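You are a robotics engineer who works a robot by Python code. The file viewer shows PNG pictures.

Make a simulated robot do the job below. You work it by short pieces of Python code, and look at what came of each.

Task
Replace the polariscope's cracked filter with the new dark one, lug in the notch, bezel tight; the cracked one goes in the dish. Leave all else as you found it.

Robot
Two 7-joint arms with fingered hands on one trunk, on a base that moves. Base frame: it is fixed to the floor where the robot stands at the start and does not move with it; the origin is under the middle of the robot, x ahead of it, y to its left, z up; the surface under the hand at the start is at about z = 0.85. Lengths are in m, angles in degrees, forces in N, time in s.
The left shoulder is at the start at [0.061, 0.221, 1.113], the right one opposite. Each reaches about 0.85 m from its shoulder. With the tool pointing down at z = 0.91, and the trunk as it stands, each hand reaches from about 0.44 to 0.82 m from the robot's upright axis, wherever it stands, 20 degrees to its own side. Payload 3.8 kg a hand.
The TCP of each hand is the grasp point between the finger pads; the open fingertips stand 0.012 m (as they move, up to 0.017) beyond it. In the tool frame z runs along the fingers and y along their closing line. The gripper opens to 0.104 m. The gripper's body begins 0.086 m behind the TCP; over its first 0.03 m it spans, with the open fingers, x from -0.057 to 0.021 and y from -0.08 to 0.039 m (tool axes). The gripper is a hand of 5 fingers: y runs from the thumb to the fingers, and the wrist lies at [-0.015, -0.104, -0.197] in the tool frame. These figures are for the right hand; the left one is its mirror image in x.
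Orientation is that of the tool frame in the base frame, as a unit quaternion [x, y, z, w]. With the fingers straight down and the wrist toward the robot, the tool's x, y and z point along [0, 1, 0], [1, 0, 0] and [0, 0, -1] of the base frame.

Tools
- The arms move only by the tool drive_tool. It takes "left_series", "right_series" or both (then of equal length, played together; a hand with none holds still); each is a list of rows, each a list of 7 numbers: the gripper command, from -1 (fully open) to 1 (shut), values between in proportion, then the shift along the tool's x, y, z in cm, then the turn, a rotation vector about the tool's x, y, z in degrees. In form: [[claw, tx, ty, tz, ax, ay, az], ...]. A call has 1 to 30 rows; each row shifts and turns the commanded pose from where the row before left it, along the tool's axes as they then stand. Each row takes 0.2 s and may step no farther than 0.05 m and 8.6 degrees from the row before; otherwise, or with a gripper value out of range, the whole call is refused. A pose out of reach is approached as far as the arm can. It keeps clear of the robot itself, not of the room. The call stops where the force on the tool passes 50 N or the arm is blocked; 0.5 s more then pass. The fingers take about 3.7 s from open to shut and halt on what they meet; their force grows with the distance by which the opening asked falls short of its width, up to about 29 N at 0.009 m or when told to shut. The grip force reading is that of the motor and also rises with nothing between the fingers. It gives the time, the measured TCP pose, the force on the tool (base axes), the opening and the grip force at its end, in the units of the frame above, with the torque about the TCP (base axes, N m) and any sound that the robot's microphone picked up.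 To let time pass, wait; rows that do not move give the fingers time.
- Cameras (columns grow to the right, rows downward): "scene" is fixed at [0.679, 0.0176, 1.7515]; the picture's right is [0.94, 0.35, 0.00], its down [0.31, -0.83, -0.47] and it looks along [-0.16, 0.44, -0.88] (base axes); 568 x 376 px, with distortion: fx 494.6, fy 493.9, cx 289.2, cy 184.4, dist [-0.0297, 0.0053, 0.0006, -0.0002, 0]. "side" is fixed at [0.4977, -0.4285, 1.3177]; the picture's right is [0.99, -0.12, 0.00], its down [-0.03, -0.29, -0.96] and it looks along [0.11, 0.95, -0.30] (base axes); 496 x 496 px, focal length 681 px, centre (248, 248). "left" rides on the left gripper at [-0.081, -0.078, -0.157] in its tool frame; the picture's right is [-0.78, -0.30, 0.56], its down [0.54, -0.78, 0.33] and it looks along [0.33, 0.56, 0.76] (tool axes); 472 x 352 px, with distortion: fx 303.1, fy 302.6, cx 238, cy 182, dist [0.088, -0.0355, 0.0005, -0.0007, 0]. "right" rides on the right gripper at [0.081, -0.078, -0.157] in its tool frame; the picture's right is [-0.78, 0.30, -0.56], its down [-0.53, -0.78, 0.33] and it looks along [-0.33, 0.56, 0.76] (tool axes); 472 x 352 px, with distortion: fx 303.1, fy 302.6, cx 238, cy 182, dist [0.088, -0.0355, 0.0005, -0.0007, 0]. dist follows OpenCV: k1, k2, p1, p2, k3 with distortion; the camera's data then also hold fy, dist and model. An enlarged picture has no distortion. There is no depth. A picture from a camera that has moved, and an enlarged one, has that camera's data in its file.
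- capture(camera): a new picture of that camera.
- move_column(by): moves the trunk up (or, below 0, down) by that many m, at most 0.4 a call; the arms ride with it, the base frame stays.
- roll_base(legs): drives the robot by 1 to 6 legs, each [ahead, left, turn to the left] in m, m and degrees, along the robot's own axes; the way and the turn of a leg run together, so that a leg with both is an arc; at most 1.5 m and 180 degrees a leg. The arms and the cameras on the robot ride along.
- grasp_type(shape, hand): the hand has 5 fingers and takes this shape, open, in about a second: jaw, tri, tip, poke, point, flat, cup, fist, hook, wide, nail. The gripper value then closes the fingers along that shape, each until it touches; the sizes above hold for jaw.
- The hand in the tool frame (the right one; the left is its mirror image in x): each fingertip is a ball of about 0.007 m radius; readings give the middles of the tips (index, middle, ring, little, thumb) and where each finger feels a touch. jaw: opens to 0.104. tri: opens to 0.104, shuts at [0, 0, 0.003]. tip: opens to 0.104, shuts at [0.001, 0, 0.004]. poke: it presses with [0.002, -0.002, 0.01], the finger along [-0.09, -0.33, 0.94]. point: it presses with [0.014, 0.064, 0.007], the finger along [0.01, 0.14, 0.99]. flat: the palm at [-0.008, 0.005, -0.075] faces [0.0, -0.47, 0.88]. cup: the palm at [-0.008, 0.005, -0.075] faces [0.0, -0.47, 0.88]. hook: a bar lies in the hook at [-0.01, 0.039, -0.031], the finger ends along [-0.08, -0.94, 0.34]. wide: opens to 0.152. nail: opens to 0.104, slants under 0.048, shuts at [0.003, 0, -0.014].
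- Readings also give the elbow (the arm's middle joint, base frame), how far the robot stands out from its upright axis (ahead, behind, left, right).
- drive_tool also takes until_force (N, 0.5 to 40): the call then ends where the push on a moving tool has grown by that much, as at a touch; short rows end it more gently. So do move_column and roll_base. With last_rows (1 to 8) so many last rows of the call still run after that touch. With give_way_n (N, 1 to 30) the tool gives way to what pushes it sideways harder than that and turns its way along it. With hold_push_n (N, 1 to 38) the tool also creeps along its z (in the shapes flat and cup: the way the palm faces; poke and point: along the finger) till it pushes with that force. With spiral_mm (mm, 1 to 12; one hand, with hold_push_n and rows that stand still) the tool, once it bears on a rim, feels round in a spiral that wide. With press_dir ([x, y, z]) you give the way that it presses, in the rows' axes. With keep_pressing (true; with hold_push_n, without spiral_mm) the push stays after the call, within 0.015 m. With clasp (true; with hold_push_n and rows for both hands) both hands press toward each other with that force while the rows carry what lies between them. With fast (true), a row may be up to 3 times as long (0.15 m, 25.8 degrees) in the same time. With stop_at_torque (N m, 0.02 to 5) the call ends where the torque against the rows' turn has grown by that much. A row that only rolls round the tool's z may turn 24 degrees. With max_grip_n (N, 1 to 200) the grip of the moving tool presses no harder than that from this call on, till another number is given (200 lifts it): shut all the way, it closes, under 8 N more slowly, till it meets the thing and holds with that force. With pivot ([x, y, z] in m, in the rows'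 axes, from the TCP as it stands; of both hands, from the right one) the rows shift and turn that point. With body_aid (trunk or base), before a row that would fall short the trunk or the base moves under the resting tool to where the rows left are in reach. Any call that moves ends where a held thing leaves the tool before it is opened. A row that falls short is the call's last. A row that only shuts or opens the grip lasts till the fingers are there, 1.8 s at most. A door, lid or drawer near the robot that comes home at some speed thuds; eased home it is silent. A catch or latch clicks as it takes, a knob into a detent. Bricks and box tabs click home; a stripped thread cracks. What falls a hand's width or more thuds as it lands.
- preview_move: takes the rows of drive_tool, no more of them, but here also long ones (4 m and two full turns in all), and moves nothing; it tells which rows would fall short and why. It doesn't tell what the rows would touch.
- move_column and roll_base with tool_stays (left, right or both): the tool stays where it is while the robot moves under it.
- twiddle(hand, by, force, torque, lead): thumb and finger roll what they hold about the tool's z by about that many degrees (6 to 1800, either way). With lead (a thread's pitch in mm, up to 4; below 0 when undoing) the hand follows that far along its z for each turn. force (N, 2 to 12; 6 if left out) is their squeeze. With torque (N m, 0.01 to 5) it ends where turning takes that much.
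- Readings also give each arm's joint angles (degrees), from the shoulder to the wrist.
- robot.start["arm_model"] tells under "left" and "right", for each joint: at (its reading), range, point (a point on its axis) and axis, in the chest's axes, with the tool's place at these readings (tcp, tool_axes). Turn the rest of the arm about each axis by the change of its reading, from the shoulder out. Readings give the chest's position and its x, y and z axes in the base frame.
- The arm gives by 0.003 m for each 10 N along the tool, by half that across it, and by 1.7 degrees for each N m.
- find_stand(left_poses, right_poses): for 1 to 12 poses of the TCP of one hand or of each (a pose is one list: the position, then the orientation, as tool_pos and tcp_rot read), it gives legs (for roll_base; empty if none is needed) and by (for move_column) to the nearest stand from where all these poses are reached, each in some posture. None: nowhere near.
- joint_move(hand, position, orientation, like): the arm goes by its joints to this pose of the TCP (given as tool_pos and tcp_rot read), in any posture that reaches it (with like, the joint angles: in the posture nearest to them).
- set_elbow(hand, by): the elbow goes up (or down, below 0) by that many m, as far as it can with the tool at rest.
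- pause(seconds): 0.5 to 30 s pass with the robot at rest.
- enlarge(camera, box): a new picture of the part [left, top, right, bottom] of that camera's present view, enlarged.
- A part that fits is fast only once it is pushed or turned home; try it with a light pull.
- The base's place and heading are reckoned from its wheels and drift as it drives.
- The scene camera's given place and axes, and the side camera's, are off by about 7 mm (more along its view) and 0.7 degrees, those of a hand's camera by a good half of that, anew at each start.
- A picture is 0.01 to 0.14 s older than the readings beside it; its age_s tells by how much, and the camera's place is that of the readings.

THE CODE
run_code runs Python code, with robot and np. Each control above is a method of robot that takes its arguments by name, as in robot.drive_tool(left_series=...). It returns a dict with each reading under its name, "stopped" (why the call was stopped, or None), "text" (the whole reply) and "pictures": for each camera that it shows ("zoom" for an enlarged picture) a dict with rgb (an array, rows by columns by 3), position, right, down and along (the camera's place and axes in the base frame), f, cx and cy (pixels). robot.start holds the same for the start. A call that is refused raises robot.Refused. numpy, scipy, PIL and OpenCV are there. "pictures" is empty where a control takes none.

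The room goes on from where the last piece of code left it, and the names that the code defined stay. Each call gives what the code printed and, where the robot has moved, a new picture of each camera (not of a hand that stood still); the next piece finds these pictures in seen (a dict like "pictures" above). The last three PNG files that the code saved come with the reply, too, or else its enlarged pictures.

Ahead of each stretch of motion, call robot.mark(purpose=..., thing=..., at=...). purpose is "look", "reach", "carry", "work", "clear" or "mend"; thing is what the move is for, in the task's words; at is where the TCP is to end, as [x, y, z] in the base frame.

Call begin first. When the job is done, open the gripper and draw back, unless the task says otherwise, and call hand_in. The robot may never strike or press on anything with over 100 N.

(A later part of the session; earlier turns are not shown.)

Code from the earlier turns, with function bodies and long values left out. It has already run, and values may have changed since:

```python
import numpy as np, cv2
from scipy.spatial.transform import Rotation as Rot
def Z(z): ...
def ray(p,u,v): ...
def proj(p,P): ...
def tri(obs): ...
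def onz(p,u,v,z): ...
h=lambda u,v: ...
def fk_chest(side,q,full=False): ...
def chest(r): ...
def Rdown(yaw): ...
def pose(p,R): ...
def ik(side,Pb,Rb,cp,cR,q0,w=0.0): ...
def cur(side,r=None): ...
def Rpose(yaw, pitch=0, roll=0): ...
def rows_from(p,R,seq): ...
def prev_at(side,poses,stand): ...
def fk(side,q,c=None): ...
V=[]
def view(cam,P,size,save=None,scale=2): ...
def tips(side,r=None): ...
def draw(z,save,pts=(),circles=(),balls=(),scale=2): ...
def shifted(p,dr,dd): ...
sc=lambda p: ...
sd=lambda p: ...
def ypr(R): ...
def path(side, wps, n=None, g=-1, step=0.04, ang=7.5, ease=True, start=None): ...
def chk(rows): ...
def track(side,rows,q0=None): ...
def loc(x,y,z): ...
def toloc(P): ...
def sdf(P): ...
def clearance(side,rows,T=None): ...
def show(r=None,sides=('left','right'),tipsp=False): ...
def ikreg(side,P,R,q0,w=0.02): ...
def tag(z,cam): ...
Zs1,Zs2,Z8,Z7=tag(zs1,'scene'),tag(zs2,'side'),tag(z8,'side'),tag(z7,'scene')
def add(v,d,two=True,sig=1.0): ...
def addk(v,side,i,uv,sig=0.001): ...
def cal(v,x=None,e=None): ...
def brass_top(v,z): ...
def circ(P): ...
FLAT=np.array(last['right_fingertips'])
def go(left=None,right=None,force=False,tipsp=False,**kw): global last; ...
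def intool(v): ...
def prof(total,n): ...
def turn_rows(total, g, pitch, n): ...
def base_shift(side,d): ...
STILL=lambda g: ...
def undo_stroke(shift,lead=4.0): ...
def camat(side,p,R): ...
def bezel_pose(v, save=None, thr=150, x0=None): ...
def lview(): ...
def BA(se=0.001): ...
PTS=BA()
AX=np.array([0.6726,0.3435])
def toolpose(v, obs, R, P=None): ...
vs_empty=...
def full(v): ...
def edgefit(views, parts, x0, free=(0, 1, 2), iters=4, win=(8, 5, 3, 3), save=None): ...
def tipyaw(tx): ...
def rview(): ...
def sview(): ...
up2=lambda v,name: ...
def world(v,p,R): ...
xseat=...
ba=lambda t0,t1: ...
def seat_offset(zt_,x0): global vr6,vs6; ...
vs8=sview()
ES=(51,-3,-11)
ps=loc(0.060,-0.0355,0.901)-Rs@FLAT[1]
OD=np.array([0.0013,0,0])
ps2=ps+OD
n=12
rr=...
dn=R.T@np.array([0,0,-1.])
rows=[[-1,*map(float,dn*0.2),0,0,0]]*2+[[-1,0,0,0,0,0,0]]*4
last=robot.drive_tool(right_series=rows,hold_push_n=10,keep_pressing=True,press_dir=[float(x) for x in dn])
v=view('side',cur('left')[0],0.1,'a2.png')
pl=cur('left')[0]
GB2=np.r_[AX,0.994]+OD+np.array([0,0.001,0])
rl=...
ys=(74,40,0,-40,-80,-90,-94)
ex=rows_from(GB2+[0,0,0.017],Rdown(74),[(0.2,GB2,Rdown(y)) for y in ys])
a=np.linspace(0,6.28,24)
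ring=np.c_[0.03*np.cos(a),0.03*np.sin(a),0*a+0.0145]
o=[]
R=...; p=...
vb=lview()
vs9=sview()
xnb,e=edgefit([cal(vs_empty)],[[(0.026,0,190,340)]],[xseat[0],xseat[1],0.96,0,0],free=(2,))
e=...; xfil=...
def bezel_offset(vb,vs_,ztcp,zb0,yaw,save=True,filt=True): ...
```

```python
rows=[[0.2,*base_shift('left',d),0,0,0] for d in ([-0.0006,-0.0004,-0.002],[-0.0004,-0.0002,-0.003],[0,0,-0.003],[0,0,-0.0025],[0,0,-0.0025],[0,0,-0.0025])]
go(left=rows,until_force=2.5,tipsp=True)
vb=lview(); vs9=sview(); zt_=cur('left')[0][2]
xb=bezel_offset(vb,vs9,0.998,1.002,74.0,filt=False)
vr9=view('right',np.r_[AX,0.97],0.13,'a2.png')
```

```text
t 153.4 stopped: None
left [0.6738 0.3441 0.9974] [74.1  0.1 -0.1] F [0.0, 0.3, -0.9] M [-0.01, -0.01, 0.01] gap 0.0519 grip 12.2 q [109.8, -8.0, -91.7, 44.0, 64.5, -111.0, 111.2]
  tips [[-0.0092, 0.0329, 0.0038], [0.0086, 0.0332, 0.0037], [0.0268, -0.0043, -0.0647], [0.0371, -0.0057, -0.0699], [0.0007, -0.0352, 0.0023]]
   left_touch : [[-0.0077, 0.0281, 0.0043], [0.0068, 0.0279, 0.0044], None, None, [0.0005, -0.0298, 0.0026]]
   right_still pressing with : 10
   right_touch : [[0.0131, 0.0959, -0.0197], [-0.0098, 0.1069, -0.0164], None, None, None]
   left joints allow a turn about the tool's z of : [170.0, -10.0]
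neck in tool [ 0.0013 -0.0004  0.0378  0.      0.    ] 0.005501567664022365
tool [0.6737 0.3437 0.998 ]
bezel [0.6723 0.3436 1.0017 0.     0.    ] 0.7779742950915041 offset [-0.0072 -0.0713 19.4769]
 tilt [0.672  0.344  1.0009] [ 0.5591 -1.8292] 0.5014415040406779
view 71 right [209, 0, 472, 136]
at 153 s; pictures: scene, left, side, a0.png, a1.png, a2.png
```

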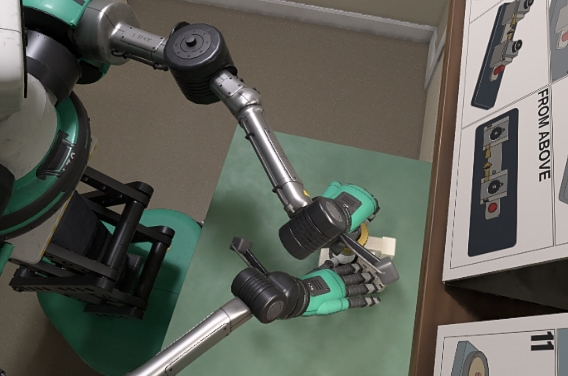

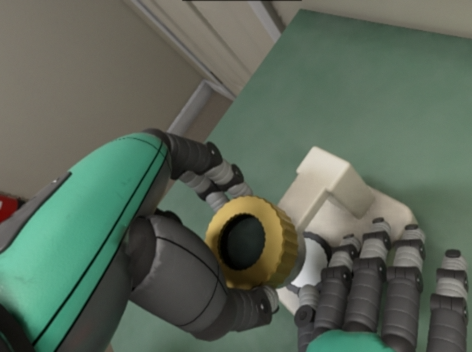

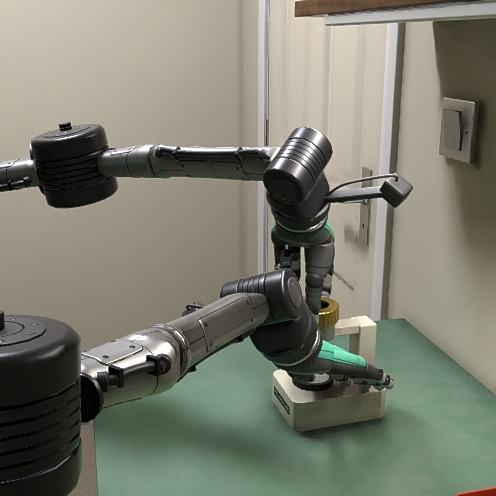

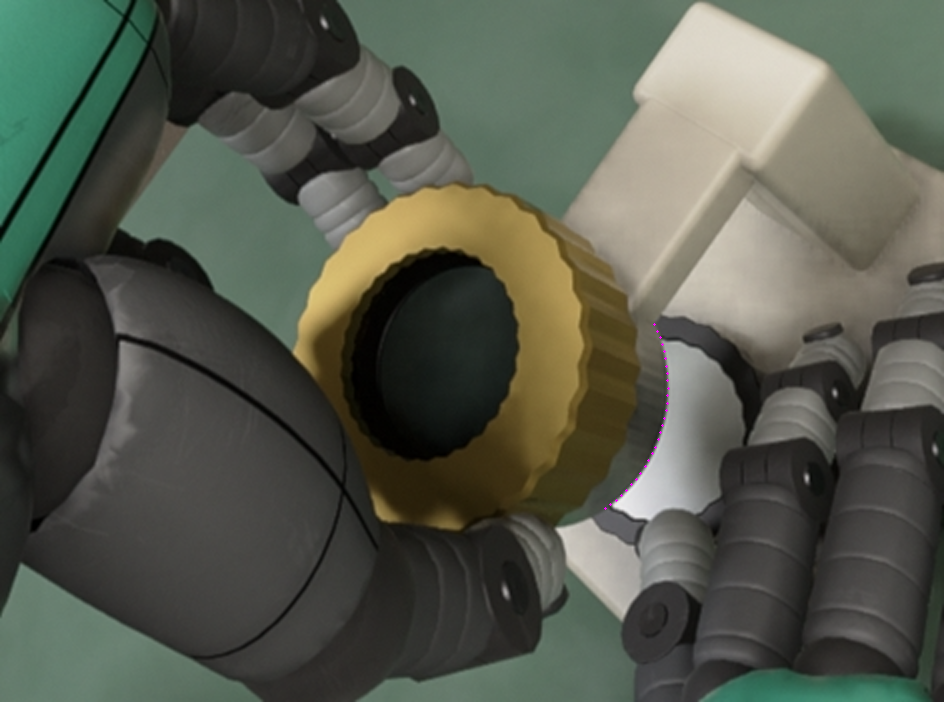

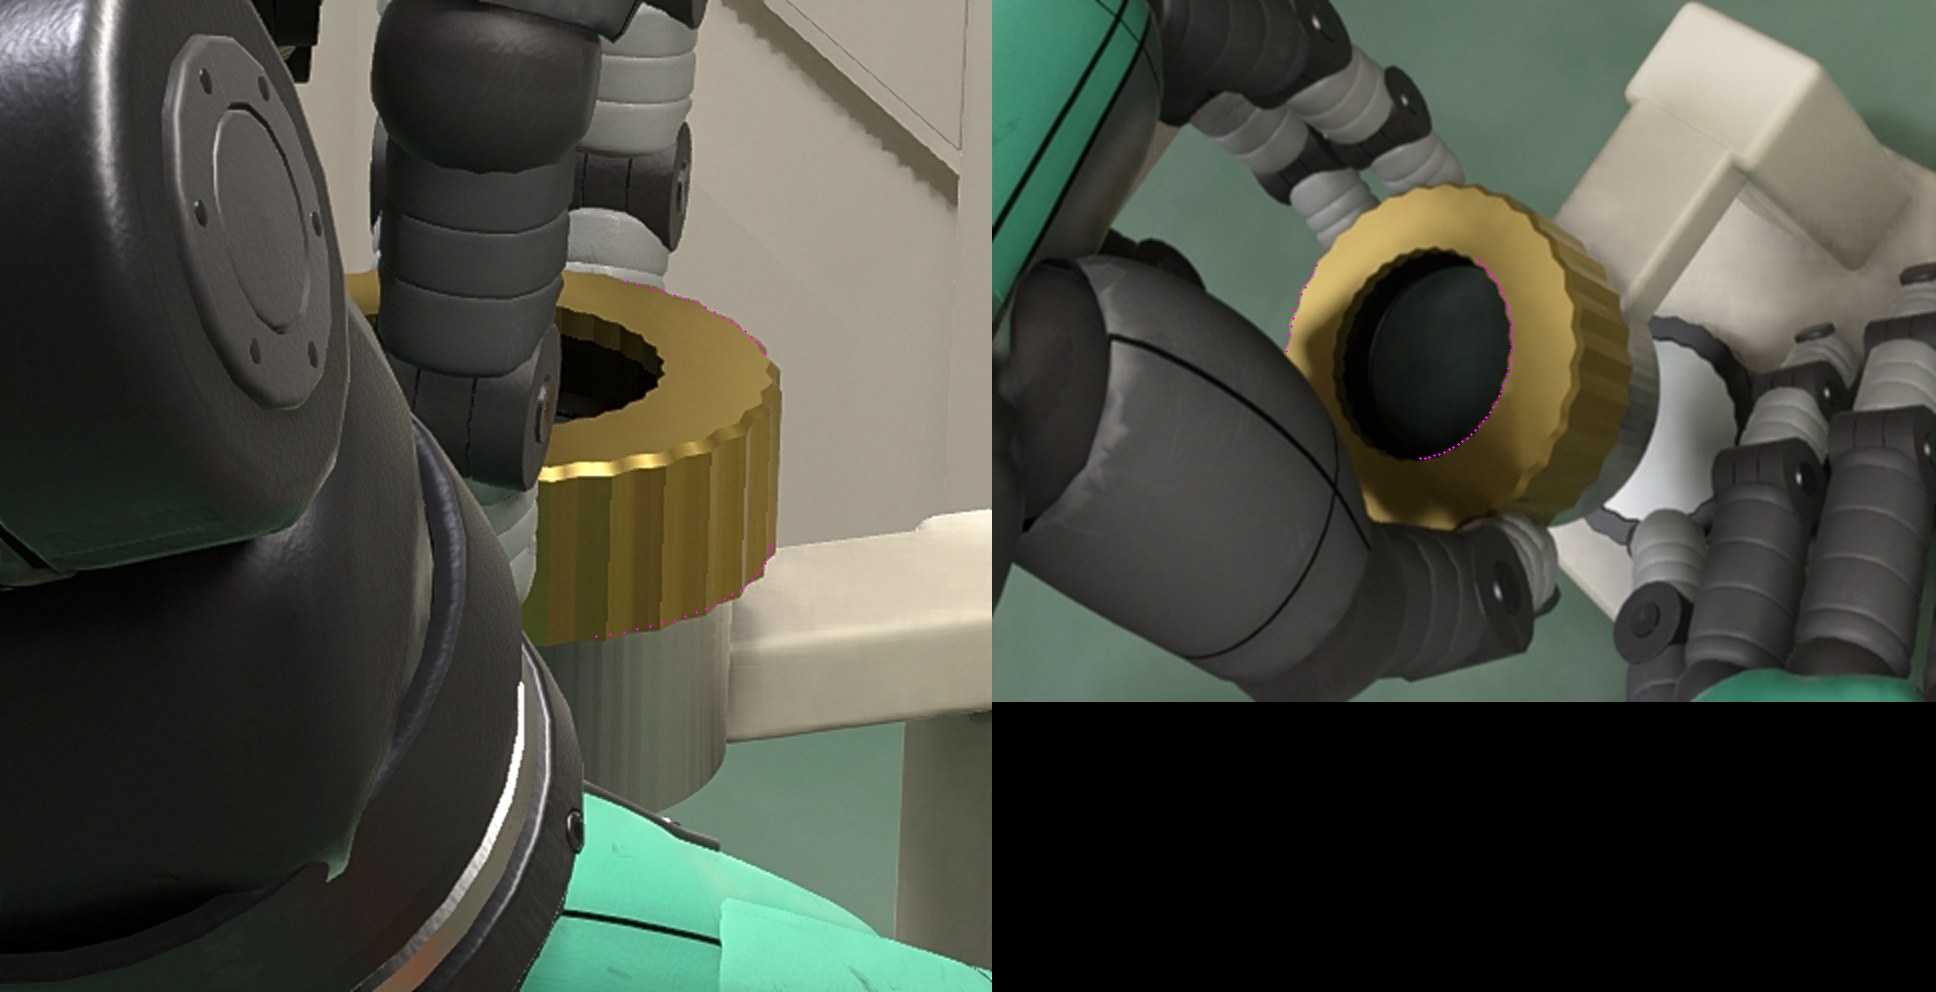

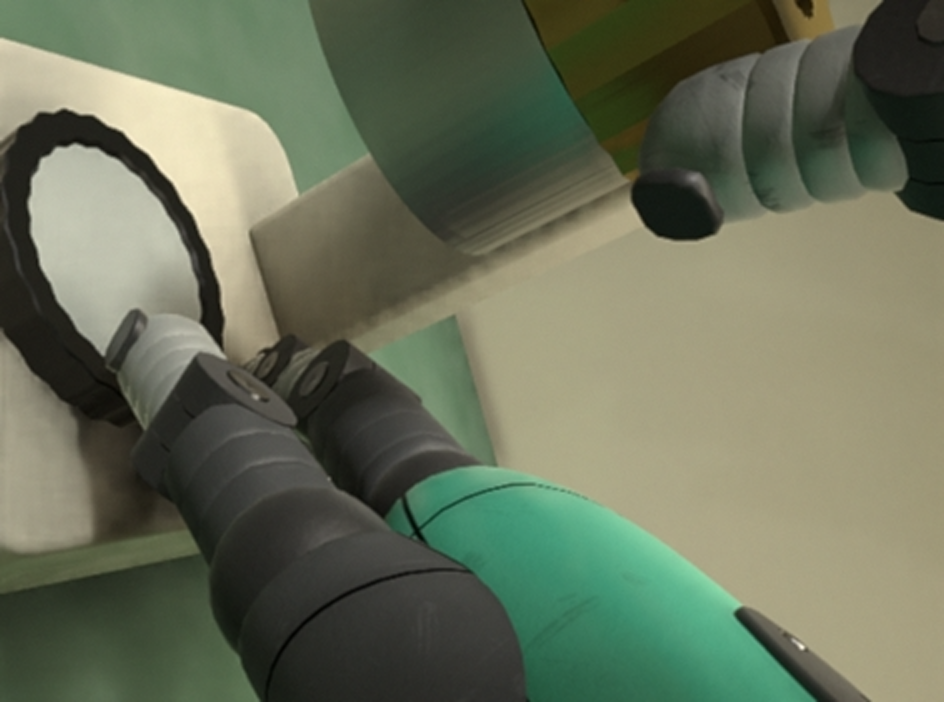

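```python
rows=[[0.2,*base_shift('left',[-0.0001,0.0002,-0.001]),0,0,0]]+[[0.2,0,0,0.09,0,0,0]]*8
go(left=rows,until_force=4,tipsp=True)
def bezel_z(z0,save='a1.png',v=None):
    v=v or sview()
    x,e=edgefit([cal(v)],[[(0.0297,-0.018,285,340)]],[xseat[0]-0.0001,xseat[1],z0,0,0],free=(2,),save=save,win=(12,6,3,3)); return round(x[2],5),round(e,2)
print('history',[bezel_z(0.996,None,V[i]) for i in (30,31,32,33,34)],'start',bezel_z(0.994,None,Z8))
print('now',bezel_z(0.998))
vr9=view('right',np.r_[AX,0.97],0.13,'a2.png')
```

```text
t 155.8 stopped: stopped in row 9 (left hand): the force on the tool changed by as much as was asked; the commanded pose now lies on the row's line, as far along as the tool got
left [0.6726 0.3437 0.992 ] [74.1  0.1 -0.1] F [-0.2, 1.2, -1.3] M [0.02, 0.0, -0.03] gap 0.0521 grip 12.1 q [110.5, -7.6, -94.2, 44.7, 67.1, -109.9, 112.1]
  tips [[-0.0077, 0.0317, 0.0042], [0.0086, 0.0332, 0.0037], [0.0268, -0.0043, -0.0647], [0.0371, -0.0057, -0.0699], [0.0003, -0.0361, 0.0028]]
   left_touch : [[-0.0071, 0.0276, 0.0048], [0.0075, 0.0288, 0.0043], None, None, [-0.0011, -0.0298, 0.0028]]
   right_still pressing with : 10
   right_touch : [[0.013, 0.0957, -0.0189], [-0.0104, 0.107, -0.015], None, None, None]
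   left joints allow a turn about the tool's z of : [170.0, -10.0]
   stopped in row 9 (left hand) : the force on the tool changed by as much as was asked; the commanded pose now lies on the row's line, as far along as the tool got
history [(np.float64(0.99447), 0.76), (np.float64(0.99495), 0.54), (np.float64(0.99543), 0.75), (np.float64(0.99587), 0.74), (np.float64(0.99636), 0.98)] start (np.float64(0.99353), 0.74)
now (np.float64(0.99653), 0.73)
view 72 right [208, 0, 472, 139]
at 156 s; pictures: scene, left, side, a1.png, a2.png
```

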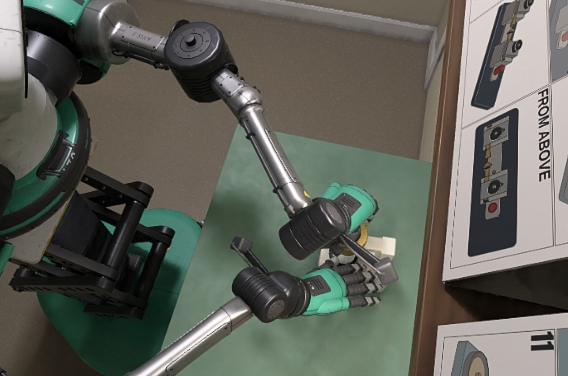

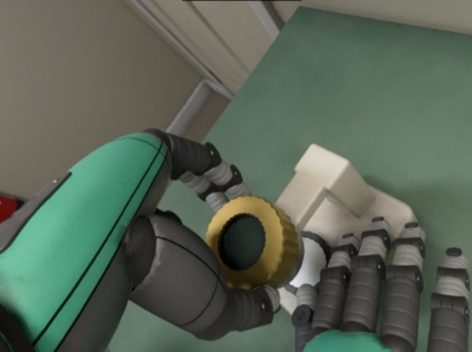

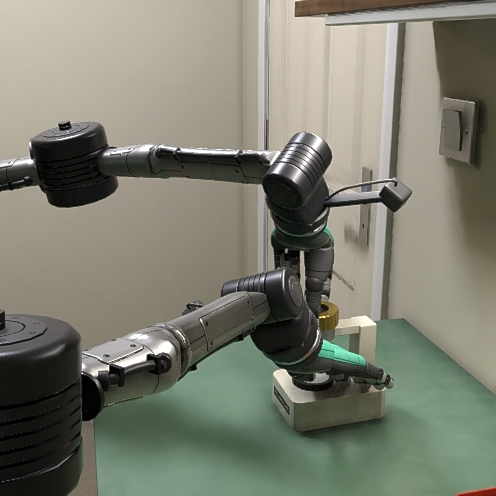

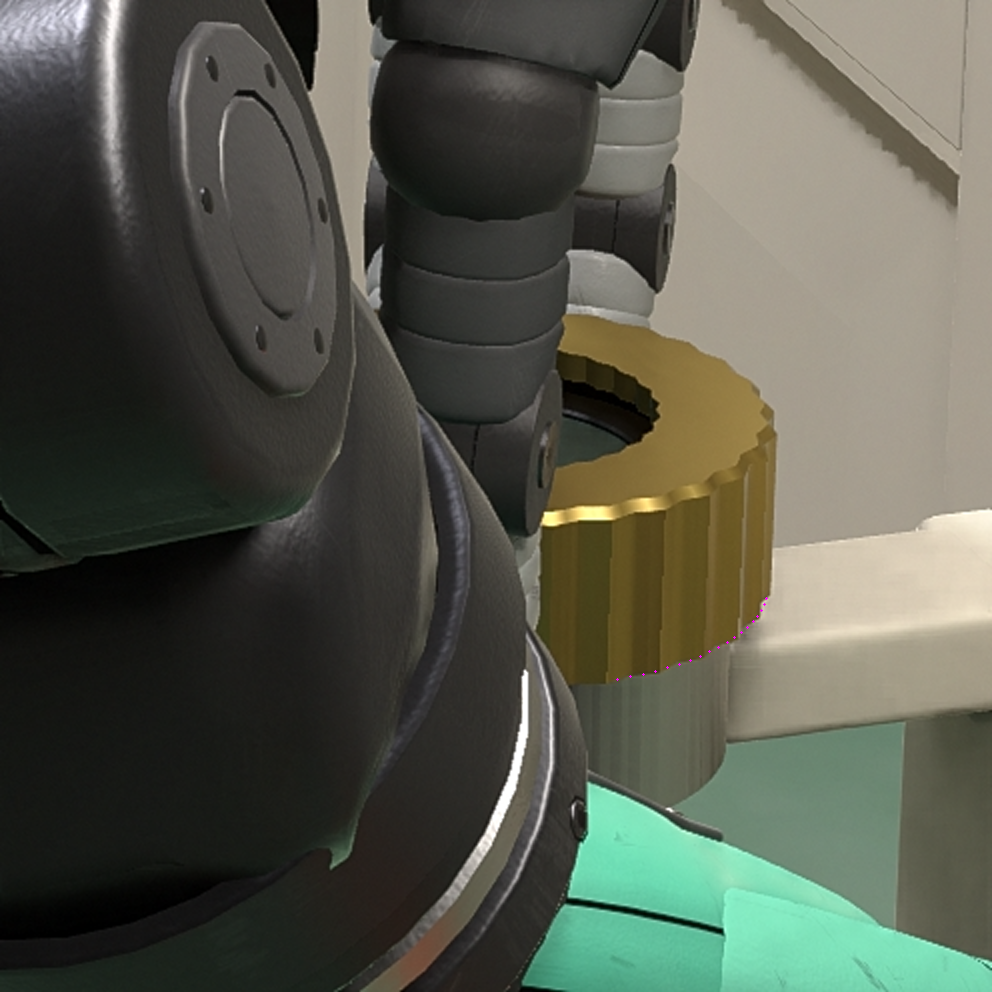

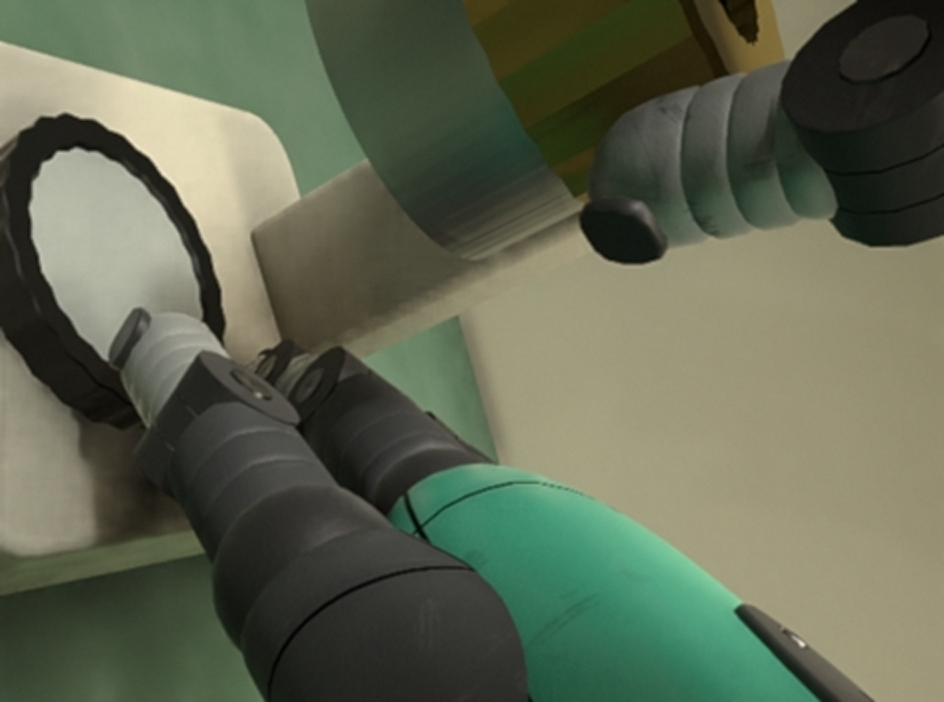

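```python
PIV=[0.0,-0.0003,0]
robot.mark(purpose='work',thing="bezel, screwed tight",at=[0.673,0.3437,0.990])
rows=[[0.2,*base_shift('left',[0,0.0002,-0.0012]),0,0,2]]+turn_rows(-162,0.2,1.4,15)+[STILL(0.2)]*2
go(left=rows,pivot=PIV,stop_at_torque=0.2,tipsp=True)
print('now',bezel_z(0.996))
vb=lview(); up2(vb,'a0.png')
vr9=view('right',np.r_[AX,0.97],0.13,'a2.png')
```

```text
t 159.9 stopped: None
left [0.673  0.3425 0.9906] [-89.9   0.2   0.3] F [-0.8, 0.5, 2.8] M [0.07, -0.01, 0.04] gap 0.0524 grip 12.1 q [100.9, 9.3, -72.7, 40.6, 110.9, -85.7, -64.6]
  tips [[-0.0077, 0.0317, 0.0042], [0.0095, 0.0325, 0.0038], [0.0268, -0.0043, -0.0647], [0.0371, -0.0057, -0.0699], [0.0012, -0.0361, 0.0024]]
   left_mean force : [-0.42, 0.68, 3.41]
   left_touch : [[-0.007, 0.0281, 0.0042], [0.007, 0.0274, 0.004], None, None, [-0.0004, -0.0295, 0.0026]]
   right_mean force : [-0.91, -1.05, 9.32]
   right_still pressing with : 10
   right_touch : [[0.0136, 0.0969, -0.02], [-0.01, 0.1076, -0.016], None, None, None]
   left joints allow a turn about the tool's z of : [10.0, -170.0]
now (np.float64(0.99671), 1.52)
view 73 right [208, 0, 472, 140]
at 160 s; pictures: scene, right, left, side, a1.png, a0.png, a2.png
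```

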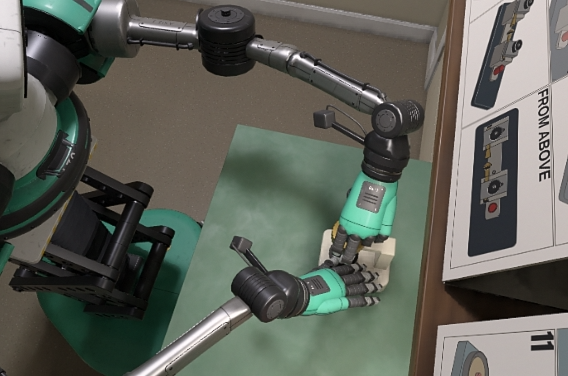

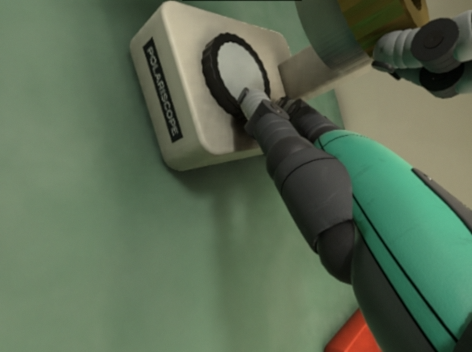

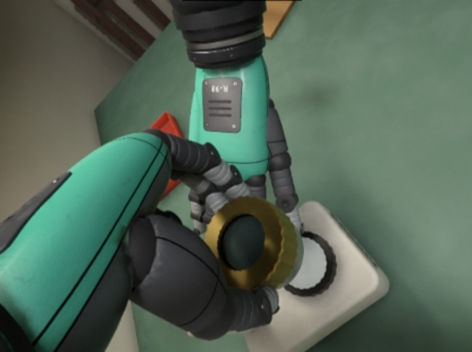

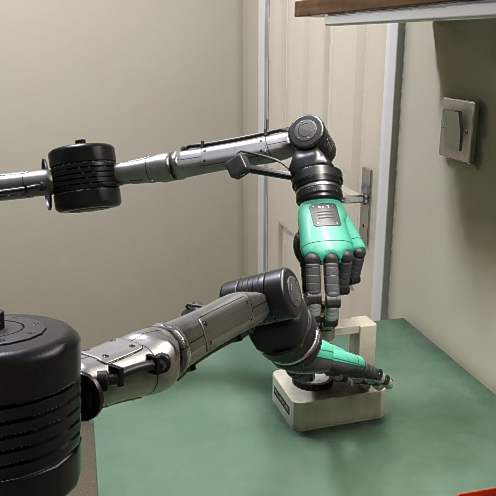

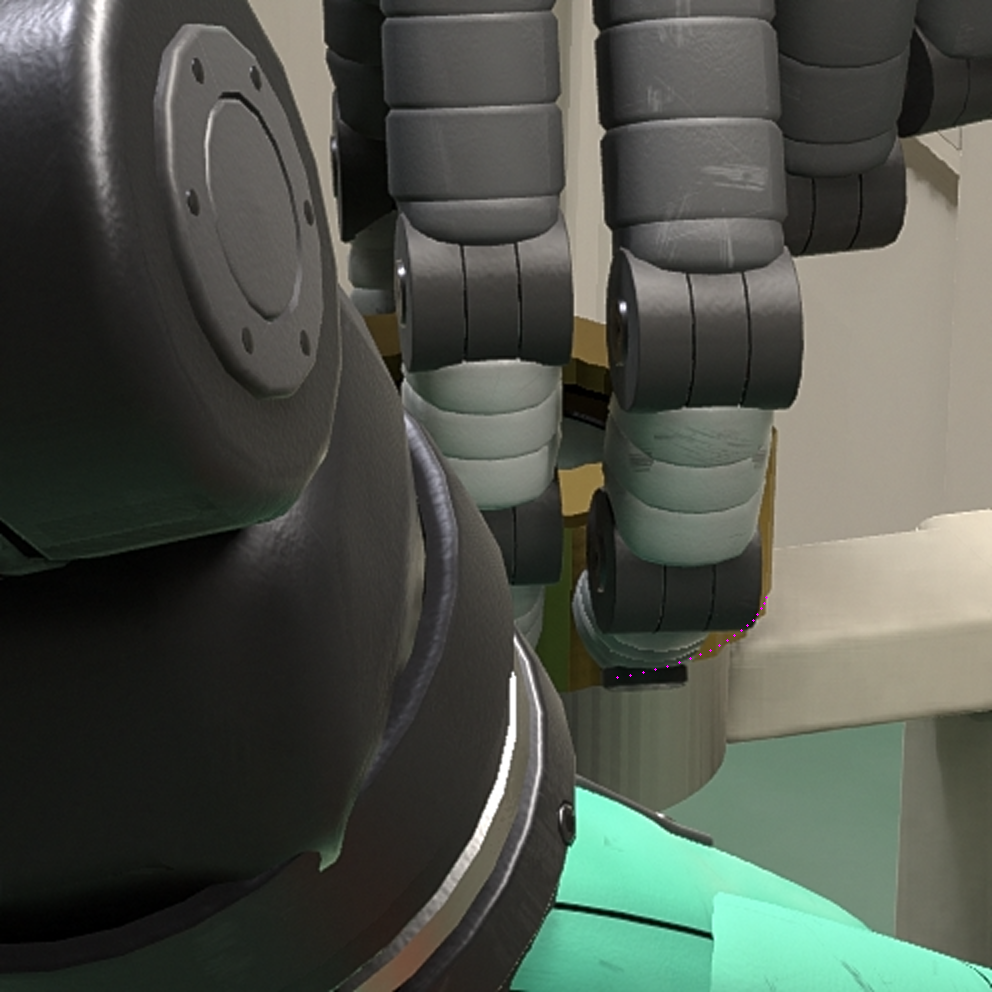

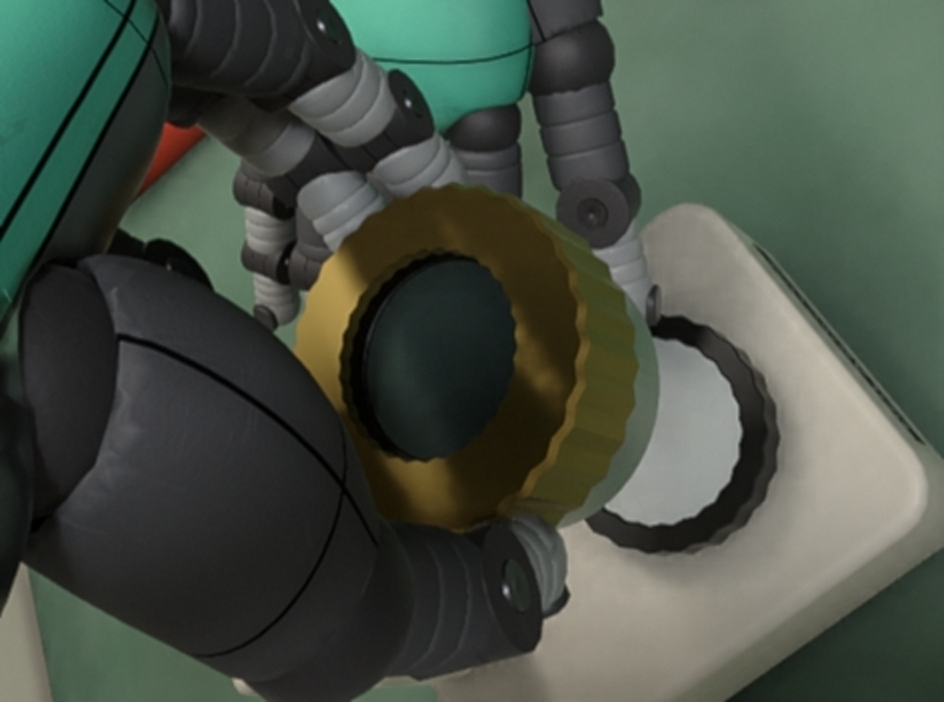

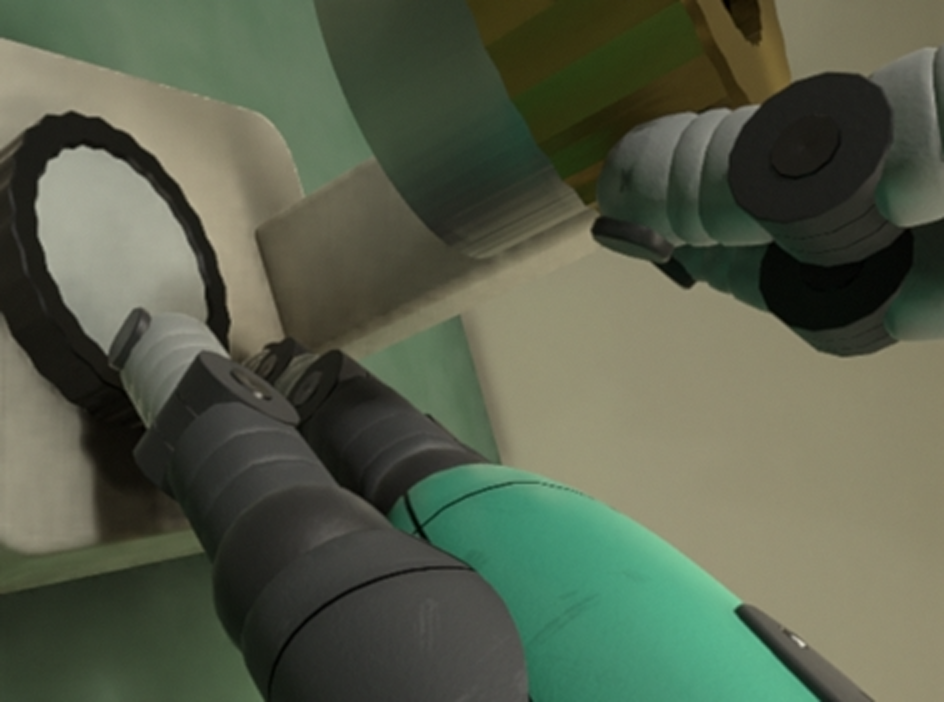

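```python
def back(shift,grip=12):
    rows=[STILL(-0.35)]+turn_rows(164,-0.35,0,12)
    rows[1][1:4]=base_shift('left',shift)
    rows+=[STILL(0.2),STILL(0.2)]
    go(left=rows,pivot=PIV,max_grip_n=grip)
def screw(total=164,lim=0.2):
    rows=turn_rows(-total,0.2,2.0,15)+[STILL(0.2)]*2
    go(left=rows,pivot=PIV,stop_at_torque=lim)
back([0,0.0001,0.0012])
z=bezel_z(0.996); print('bezel z',z)
if z[0]<0.99630:
    screw()
```

```text
t 165.6 stopped: None
left [0.6739 0.3437 0.9909] [73.9  0.1 -0.2] F [-0.5, 0.5, 0.3] M [-0.03, -0.01, 0.02] gap 0.0522 grip 11.7 q [111.2, -7.6, -95.9, 44.8, 68.9, -109.1, 112.5]
   left_mean force : [-0.09, -0.28, 0.12]
   left_touch : [[-0.0081, 0.0275, 0.0044], [0.0081, 0.0274, 0.0041], None, None, [0.0004, -0.0312, 0.0031]]
   right_mean force : [0.35, 0.35, 10.49]
   right_still pressing with : 10
   right_touch : [[0.0131, 0.095, -0.0197], [-0.0099, 0.1061, -0.0153], None, None, None]
   left joints allow a turn about the tool's z of : [170.0, -10.0]
bezel z (np.float64(0.99602), 0.72)
t 169.5 stopped: None
left [0.6733 0.343  0.9895] [-90.    0.2   0.3] F [-1.8, 0.1, 0.2] M [-0.11, 0.0, 0.05] gap 0.0512 grip 12.2 q [100.7, 9.4, -72.2, 40.8, 110.4, -86.0, -64.6]
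   left_mean force : [-0.88, -1.58, 1.18]
   left_touch : [[-0.0085, 0.0287, 0.0041], [0.008, 0.0275, 0.004], None, None, [-0.0002, -0.0291, 0.0029]]
   right_mean force : [1.41, 1.17, 10.66]
   right_still pressing with : 10
   right_touch : [[0.0121, 0.0965, -0.0196], [-0.0101, 0.1059, -0.0153], None, None, None]
   left joints allow a turn about the tool's z of : [10.0, -170.0]
at 169 s; pictures: scene, side, a1.png
```

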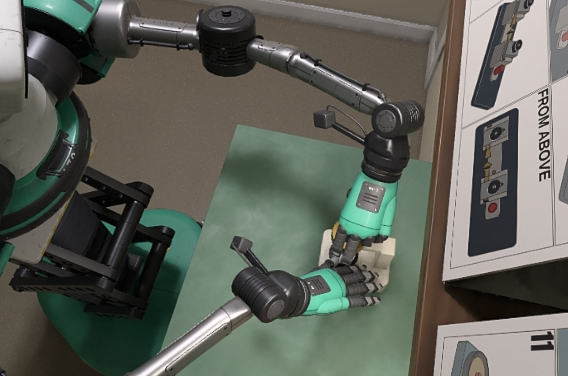

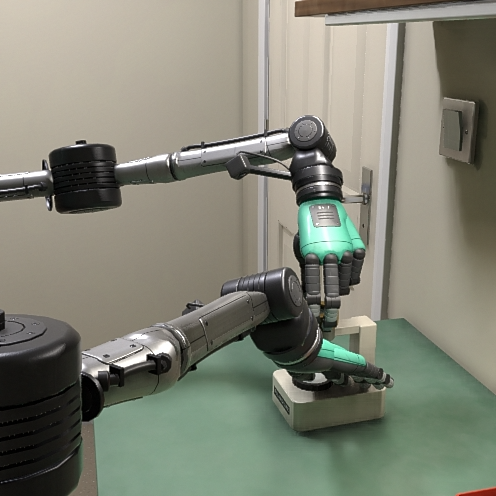

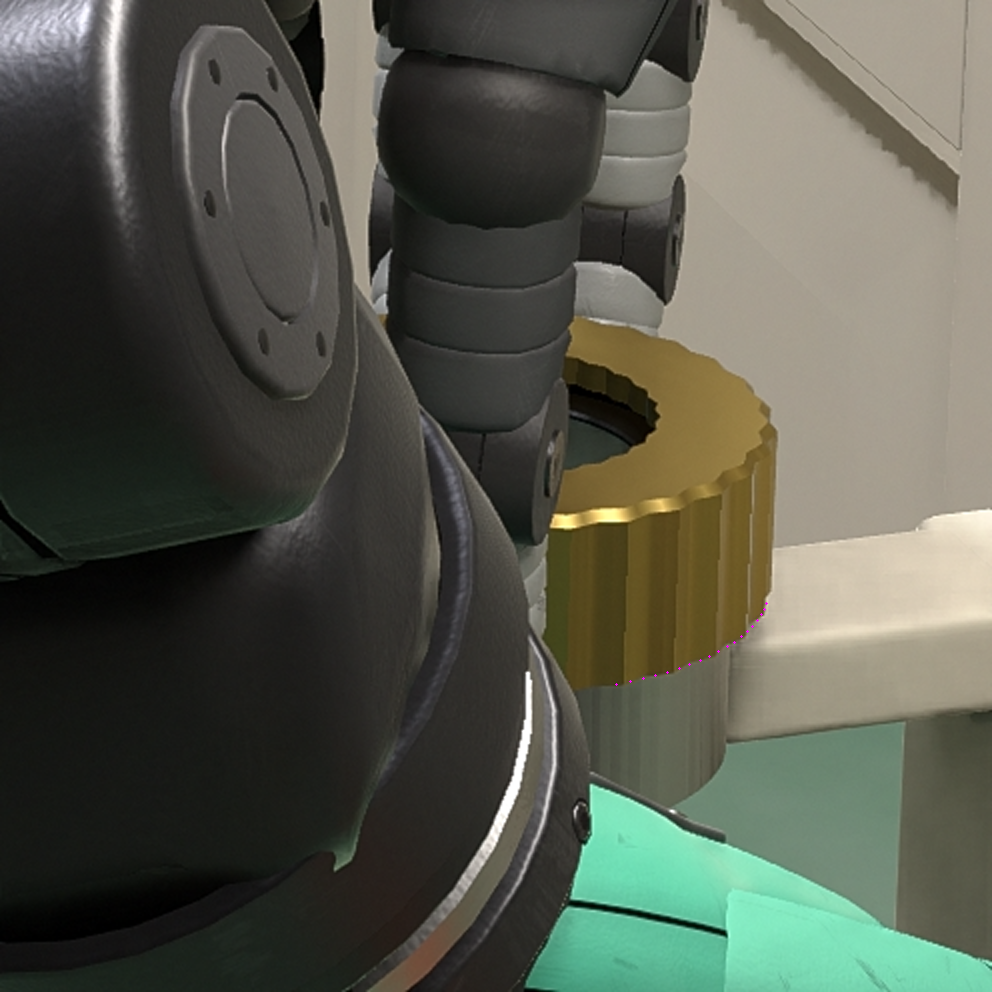

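```python
zprev=0.99602
for k in range(4):
    dz=float(np.clip(0.6*((zprev-0.00046-0.0035)-cur('left')[0][2]),-0.001,0.0015))
    back([-0.0001,-0.0001,dz] if k==0 else [0,0,dz])
    z=bezel_z(zprev-0.00046); print('--- bezel z',z)
    if z[0]>zprev-0.00025: print('no progress'); break
    zprev=z[0]
    screw()
    if last['stopped']: break
```

```text
t 174.8 stopped: None
left [0.6737 0.344  0.9907] [73.9 -0.1 -0.4] F [-0.3, 0.7, -0.6] M [0.0, 0.02, 0.02] gap 0.052 grip 11.8 q [111.6, -7.5, -96.5, 45.0, 69.7, -108.8, 112.8]
   left_mean force : [-0.37, 0.03, 0.05]
   left_touch : [[-0.0073, 0.0284, 0.0042], [0.0086, 0.0285, 0.0042], None, None, [0.0001, -0.0314, 0.0041]]
   right_mean force : [-0.69, -0.59, 8.72]
   right_still pressing with : 10
   right_touch : [[0.0131, 0.0974, -0.0194], [-0.0097, 0.1066, -0.0157], None, None, None]
   left joints allow a turn about the tool's z of : [170.0, -10.0]
--- bezel z (np.float64(0.99558), 0.51)
t 178.7 stopped: None
left [0.6721 0.3438 0.9909] [-90.1   0.2   0.1] F [-2.0, -0.3, 1.0] M [0.0, 0.03, -0.01] gap 0.0512 grip 11.8 q [100.8, 9.2, -72.6, 40.4, 110.9, -86.1, -64.7]
   left_mean force : [-1.64, -1.24, 0.38]
   left_touch : [[-0.0082, 0.0268, 0.0038], [0.0077, 0.0282, 0.0039], None, None, [0.001, -0.0307, 0.0031]]
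   right_mean force : [-0.47, -0.78, 10.55]
   right_still pressing with : 10
   right_touch : [[0.0135, 0.0966, -0.0194], [-0.0109, 0.1058, -0.0136], None, None, None]
   left joints allow a turn about the tool's z of : [10.0, -170.0]
t 184.0 stopped: None
left [0.6737 0.3448 0.9898] [73.9 -0.1 -0.2] F [-0.6, -0.1, -0.3] M [-0.02, 0.01, 0.0] gap 0.0521 grip 12.2 q [112.6, -7.6, -99.0, 45.3, 72.5, -107.9, 113.2]
   left_mean force : [-0.6, 0.12, -0.09]
   left_touch : [[-0.0077, 0.0284, 0.0043], [0.0073, 0.0288, 0.0038], None, None, [0.0005, -0.0315, 0.0031]]
   right_mean force : [0.07, 0.21, 9.97]
   right_still pressing with : 10
   right_touch : [[0.0126, 0.0959, -0.0189], [-0.0093, 0.1058, -0.015], None, None, None]
   left joints allow a turn about the tool's z of : [170.0, -10.0]
--- bezel z (np.float64(0.99518), 0.75)
t 187.9 stopped: None
left [0.6722 0.3424 0.9901] [-90.    0.1   0.3] F [3.0, -1.2, 2.9] M [0.05, -0.02, 0.01] gap 0.0515 grip 11.9 q [101.4, 9.4, -74.4, 40.6, 112.5, -85.3, -64.9]
   left_mean force : [2.37, -0.08, 2.02]
   left_touch : [[-0.0071, 0.0283, 0.004], [0.0074, 0.0273, 0.0042], None, None, [0.0001, -0.0293, 0.0028]]
   right_mean force : [-0.86, -0.48, 10.39]
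   right_still pressing with : 10
   right_touch : [[0.013, 0.0956, -0.0195], [-0.0093, 0.1065, -0.0153], None, None, None]
   left joints allow a turn about the tool's z of : [10.0, -170.0]
t 193.2 stopped: None
left [0.6748 0.3454 0.9906] [73.9  0.  -0.1] F [1.5, -0.4, 0.4] M [-0.01, -0.01, 0.0] gap 0.0525 grip 12.2 q [112.7, -7.9, -99.4, 44.6, 72.9, -107.7, 113.0]
   left_mean force : [0.3, 0.51, -0.1]
   left_touch : [[-0.0081, 0.0287, 0.0043], [0.0077, 0.0284, 0.0041], None, None, [0.0, -0.0299, 0.0031]]
   right_mean force : [-0.66, -0.22, 10.51]
   right_still pressing with : 10
   right_touch : [[0.0136, 0.0963, -0.0191], [-0.0098, 0.1066, -0.0155], None, None, None]
   left joints allow a turn about the tool's z of : [170.0, -10.0]
--- bezel z (np.float64(0.99468), 0.76)
t 197.0 stopped: None
left [0.6737 0.3432 0.9893] [-90.2  -0.    0.1] F [-1.2, -1.6, 0.5] M [-0.04, 0.0, 0.01] gap 0.0516 grip 12.4 q [100.6, 9.0, -72.1, 40.3, 110.2, -86.2, -64.9]
   left_mean force : [-1.77, -1.22, 0.33]
   left_touch : [[-0.0078, 0.0283, 0.0037], [0.0079, 0.0272, 0.0039], None, None, [0.0006, -0.0303, 0.004]]
   right_mean force : [-0.09, -0.08, 10.26]
   right_still pressing with : 10
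   right_touch : [[0.0129, 0.0954, -0.0181], [-0.0111, 0.106, -0.0144], None, None, None]
   left joints allow a turn about the tool's z of : [10.0, -170.0]
t 202.3 stopped: None
left [0.6736 0.3447 0.9898] [74.   0.4 -0.1] F [0.0, -1.2, 1.2] M [0.01, -0.01, 0.02] gap 0.0523 grip 12.7 q [111.9, -8.1, -98.0, 44.4, 71.0, -108.4, 112.8]
   left_mean force : [-0.07, -1.42, -0.21]
   left_touch : [[-0.007, 0.0281, 0.0037], [0.0068, 0.0288, 0.0037], None, None, [-0.0001, -0.0299, 0.003]]
   right_mean force : [-0.55, 0.36, 10.21]
   right_still pressing with : 10
   right_touch : [[0.0121, 0.0953, -0.0196], [-0.0102, 0.1068, -0.0151], None, None, None]
   left joints allow a turn about the tool's z of : [170.0, -10.0]
--- bezel z (np.float64(0.9942), 0.26)
t 206.2 stopped: None
left [0.6729 0.3431 0.9889] [-90.1   0.   -0.1] F [-1.1, -0.9, 1.7] M [-0.09, 0.01, -0.05] gap 0.0521 grip 12.3 q [101.5, 9.2, -74.8, 39.8, 113.0, -85.6, -65.4]
   left_mean force : [-1.23, -0.13, 0.64]
   left_touch : [[-0.0069, 0.0295, 0.0033], [0.007, 0.0289, 0.0042], None, None, [-0.0001, -0.03, 0.0028]]
   right_mean force : [0.48, 0.21, 10.09]
   right_still pressing with : 10
   right_touch : [[0.0132, 0.0961, -0.019], [-0.0102, 0.1061, -0.0147], None, None, None]
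   left joints allow a turn about the tool's z of : [10.0, -170.0]
at 206 s; pictures: scene, right, side, a1.png
```

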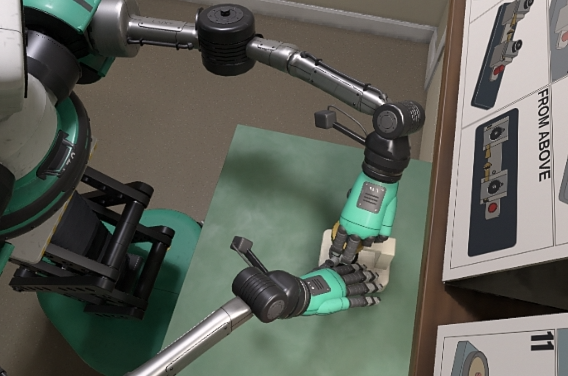

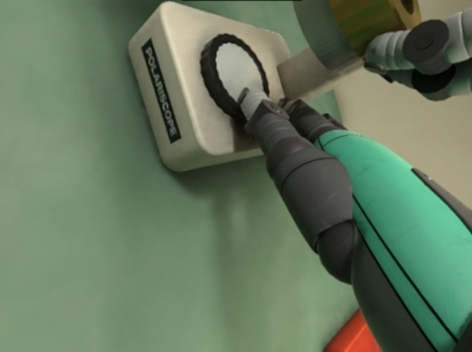

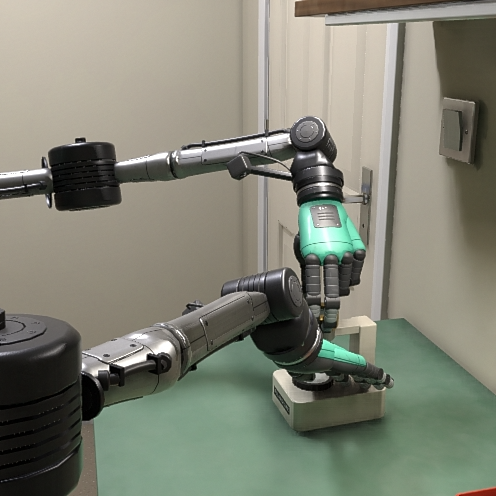

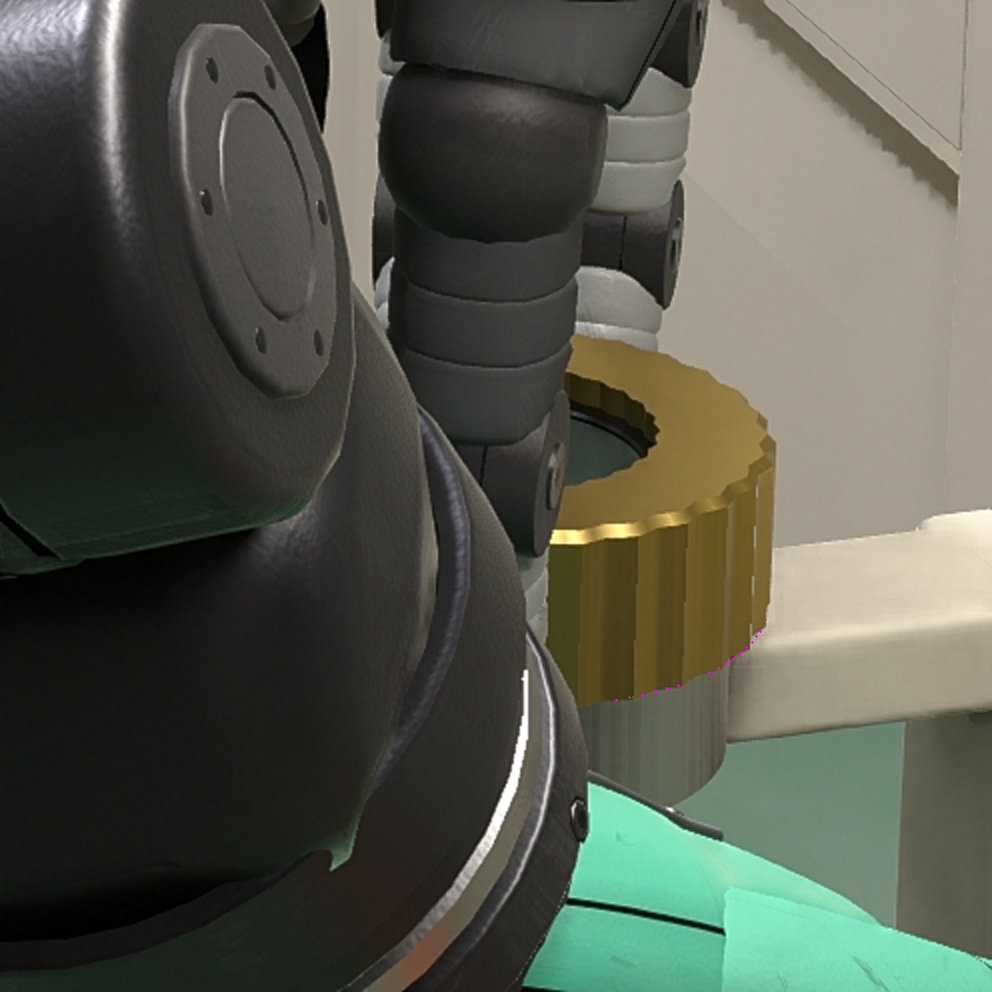

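```python
rows=[STILL(-0.35)]+turn_rows(150,-0.35,0,11)
rows[1][1:4]=base_shift('left',[-0.0001,-0.0001,0.0008])
rows+=[STILL(0.2),STILL(0.2)]
go(left=rows,pivot=PIV,max_grip_n=22,tipsp=True)
print('bezel z',bezel_z(0.9938))
vb_t0=lview()
rows=[[0.2,0,0,a/360*0.15,0,0,a] for a in [5,10,13,13,12,9,6,4]+[2.5]*20]
go(left=rows,pivot=PIV,stop_at_torque=0.3,tipsp=True); print(last['text'])
vb_t1=lview(); up2(vb_t1,'a0.png')
v=view('side',np.r_[AX,0.94],0.2); draw(cal(v),'a2.png',pts=[PTS[k] for k in ('L1','L2','L3','L4')])
```

```text
t 211.2 stopped: None
left [0.6725 0.3424 0.9893] [59.9  0.1 -0.4] F [-0.4, -2.2, 0.2] M [0.0, 0.01, -0.02] gap 0.049 grip 21.9 q [114.6, -0.5, -100.3, 58.6, 72.6, -101.0, 107.5]
  tips [[-0.0086, 0.0334, 0.0043], [0.0084, 0.0332, 0.0045], [0.0242, -0.006, -0.0618], [0.0361, -0.0082, -0.0682], [-0.0004, -0.0332, 0.0036]]
   left_mean force : [-0.33, -1.52, 0.0]
   left_touch : [[-0.0076, 0.0292, 0.0037], [0.0081, 0.029, 0.0043], None, None, [0.0005, -0.0293, 0.0032]]
   right_mean force : [0.07, -0.11, 10.03]
   right_still pressing with : 10
   right_touch : [[0.0131, 0.0953, -0.0195], [-0.0096, 0.1061, -0.0145], None, None, None]
   left joints allow a turn about the tool's z of : [160.0, -20.0]
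bezel z (np.float64(0.99383), 0.73)
t 218.6 stopped: stopped in row 26 (left hand): the torque grew by the amount asked; the commanded pose is now the measured one
left [0.6743 0.3443 0.9904] [-53.5   0.    0.5] F [-1.5, -0.4, 0.3] M [0.05, 0.03, 0.29] gap 0.0483 grip 20.6 q [103.9, 24.6, -83.0, 71.2, 99.1, -63.0, -15.0]
  tips [[-0.008, 0.0333, 0.0039], [0.0095, 0.0327, 0.0042], [0.0252, -0.0051, -0.0641], [0.0371, -0.0056, -0.0702], [-0.0048, -0.0344, 0.0027]]
   left_touch : [[-0.007, 0.0282, 0.0043], [0.008, 0.0283, 0.0044], None, None, [-0.0027, -0.03, 0.0031]]
   right_still pressing with : 10
   right_touch : [[0.0133, 0.0957, -0.0195], [-0.0084, 0.1063, -0.0155], None, None, None]
   left joints allow a turn about the tool's z of : [40.0, -140.0]
   stopped in row 26 (left hand) : the torque grew by the amount asked; the commanded pose is now the measured one
time: 218.6
left_tool_pos: [0.6743, 0.3443, 0.9904]
left_tcp_rot: [0.95, 0.313, 0.004, -0.001]
left_contact_force: [-1.5, -0.4, 0.3]
left_moment: [0.05, 0.03, 0.29]
left_finger_gap: 0.0483
left_finger_force: 20.6
left_shape: tri
left_fingertips: [[-0.008, 0.0333, 0.0039], [0.0095, 0.0327, 0.0042], [0.0252, -0.0051, -0.0641], [0.0371, -0.0056, -0.0702], [-0.0048, -0.0344, 0.0027]]
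left_touch: [[-0.007, 0.0282, 0.0043], [0.008, 0.0283, 0.0044], -, -, [-0.0027, -0.03, 0.0031]]
left_joint angles: [103.9, 24.6, -83.0, 71.2, 99.1, -63.0, -15.0]
left_elbow: [0.3553, 0.6217, 1.133]
right_tool_pos: [0.6667, 0.2425, 0.8805]
right_tcp_rot: [0.327, 0.94, -0.039, 0.09]
right_contact_force: [-0.3, -0.8, 9.7]
right_still pressing with: 10
right_moment: [0.81, -0.63, 0.01]
right_finger_gap: 0.096
right_finger_force: 0.1
right_shape: flat
right_fingertips: [[0.0116, 0.0964, -0.0246], [-0.009, 0.1057, -0.0194], [-0.0335, 0.0966, -0.0224], [-0.0545, 0.0764, -0.0358], [0.0407, 0.0575, -0.0469]]
right_touch: [[0.0133, 0.0957, -0.0195], [-0.0084, 0.1063, -0.0155], -, -, -]
right_joint angles: [104.1, 42.4, -100.7, 96.7, -107.6, 48.3, -165.9]
right_elbow: [0.4003, -0.0911, 1.1244]
left joints allow a turn about the tool's z of: [40.0, -140.0]
trunk travel left (down, up): [-0.195, 0.261]
robot x, y, heading: [0.0607, 0.2673, 7.3]
stands out: [0.701, 0.38, 0.387, 0.468]
chest position: [0.0802, 0.27, 1.1201]
chest axes: [[0.9768, 0.1196, -0.1775], [-0.1215, 0.9926, 0.0], [0.1762, 0.0216, 0.9841]]
stopped in row 26 (left hand): the torque grew by the amount asked; the commanded pose is now the measured one
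view 74 side [236, 269, 393, 427]
at 219 s; pictures: scene, left, side, a1.png, a0.png, a2.png
```

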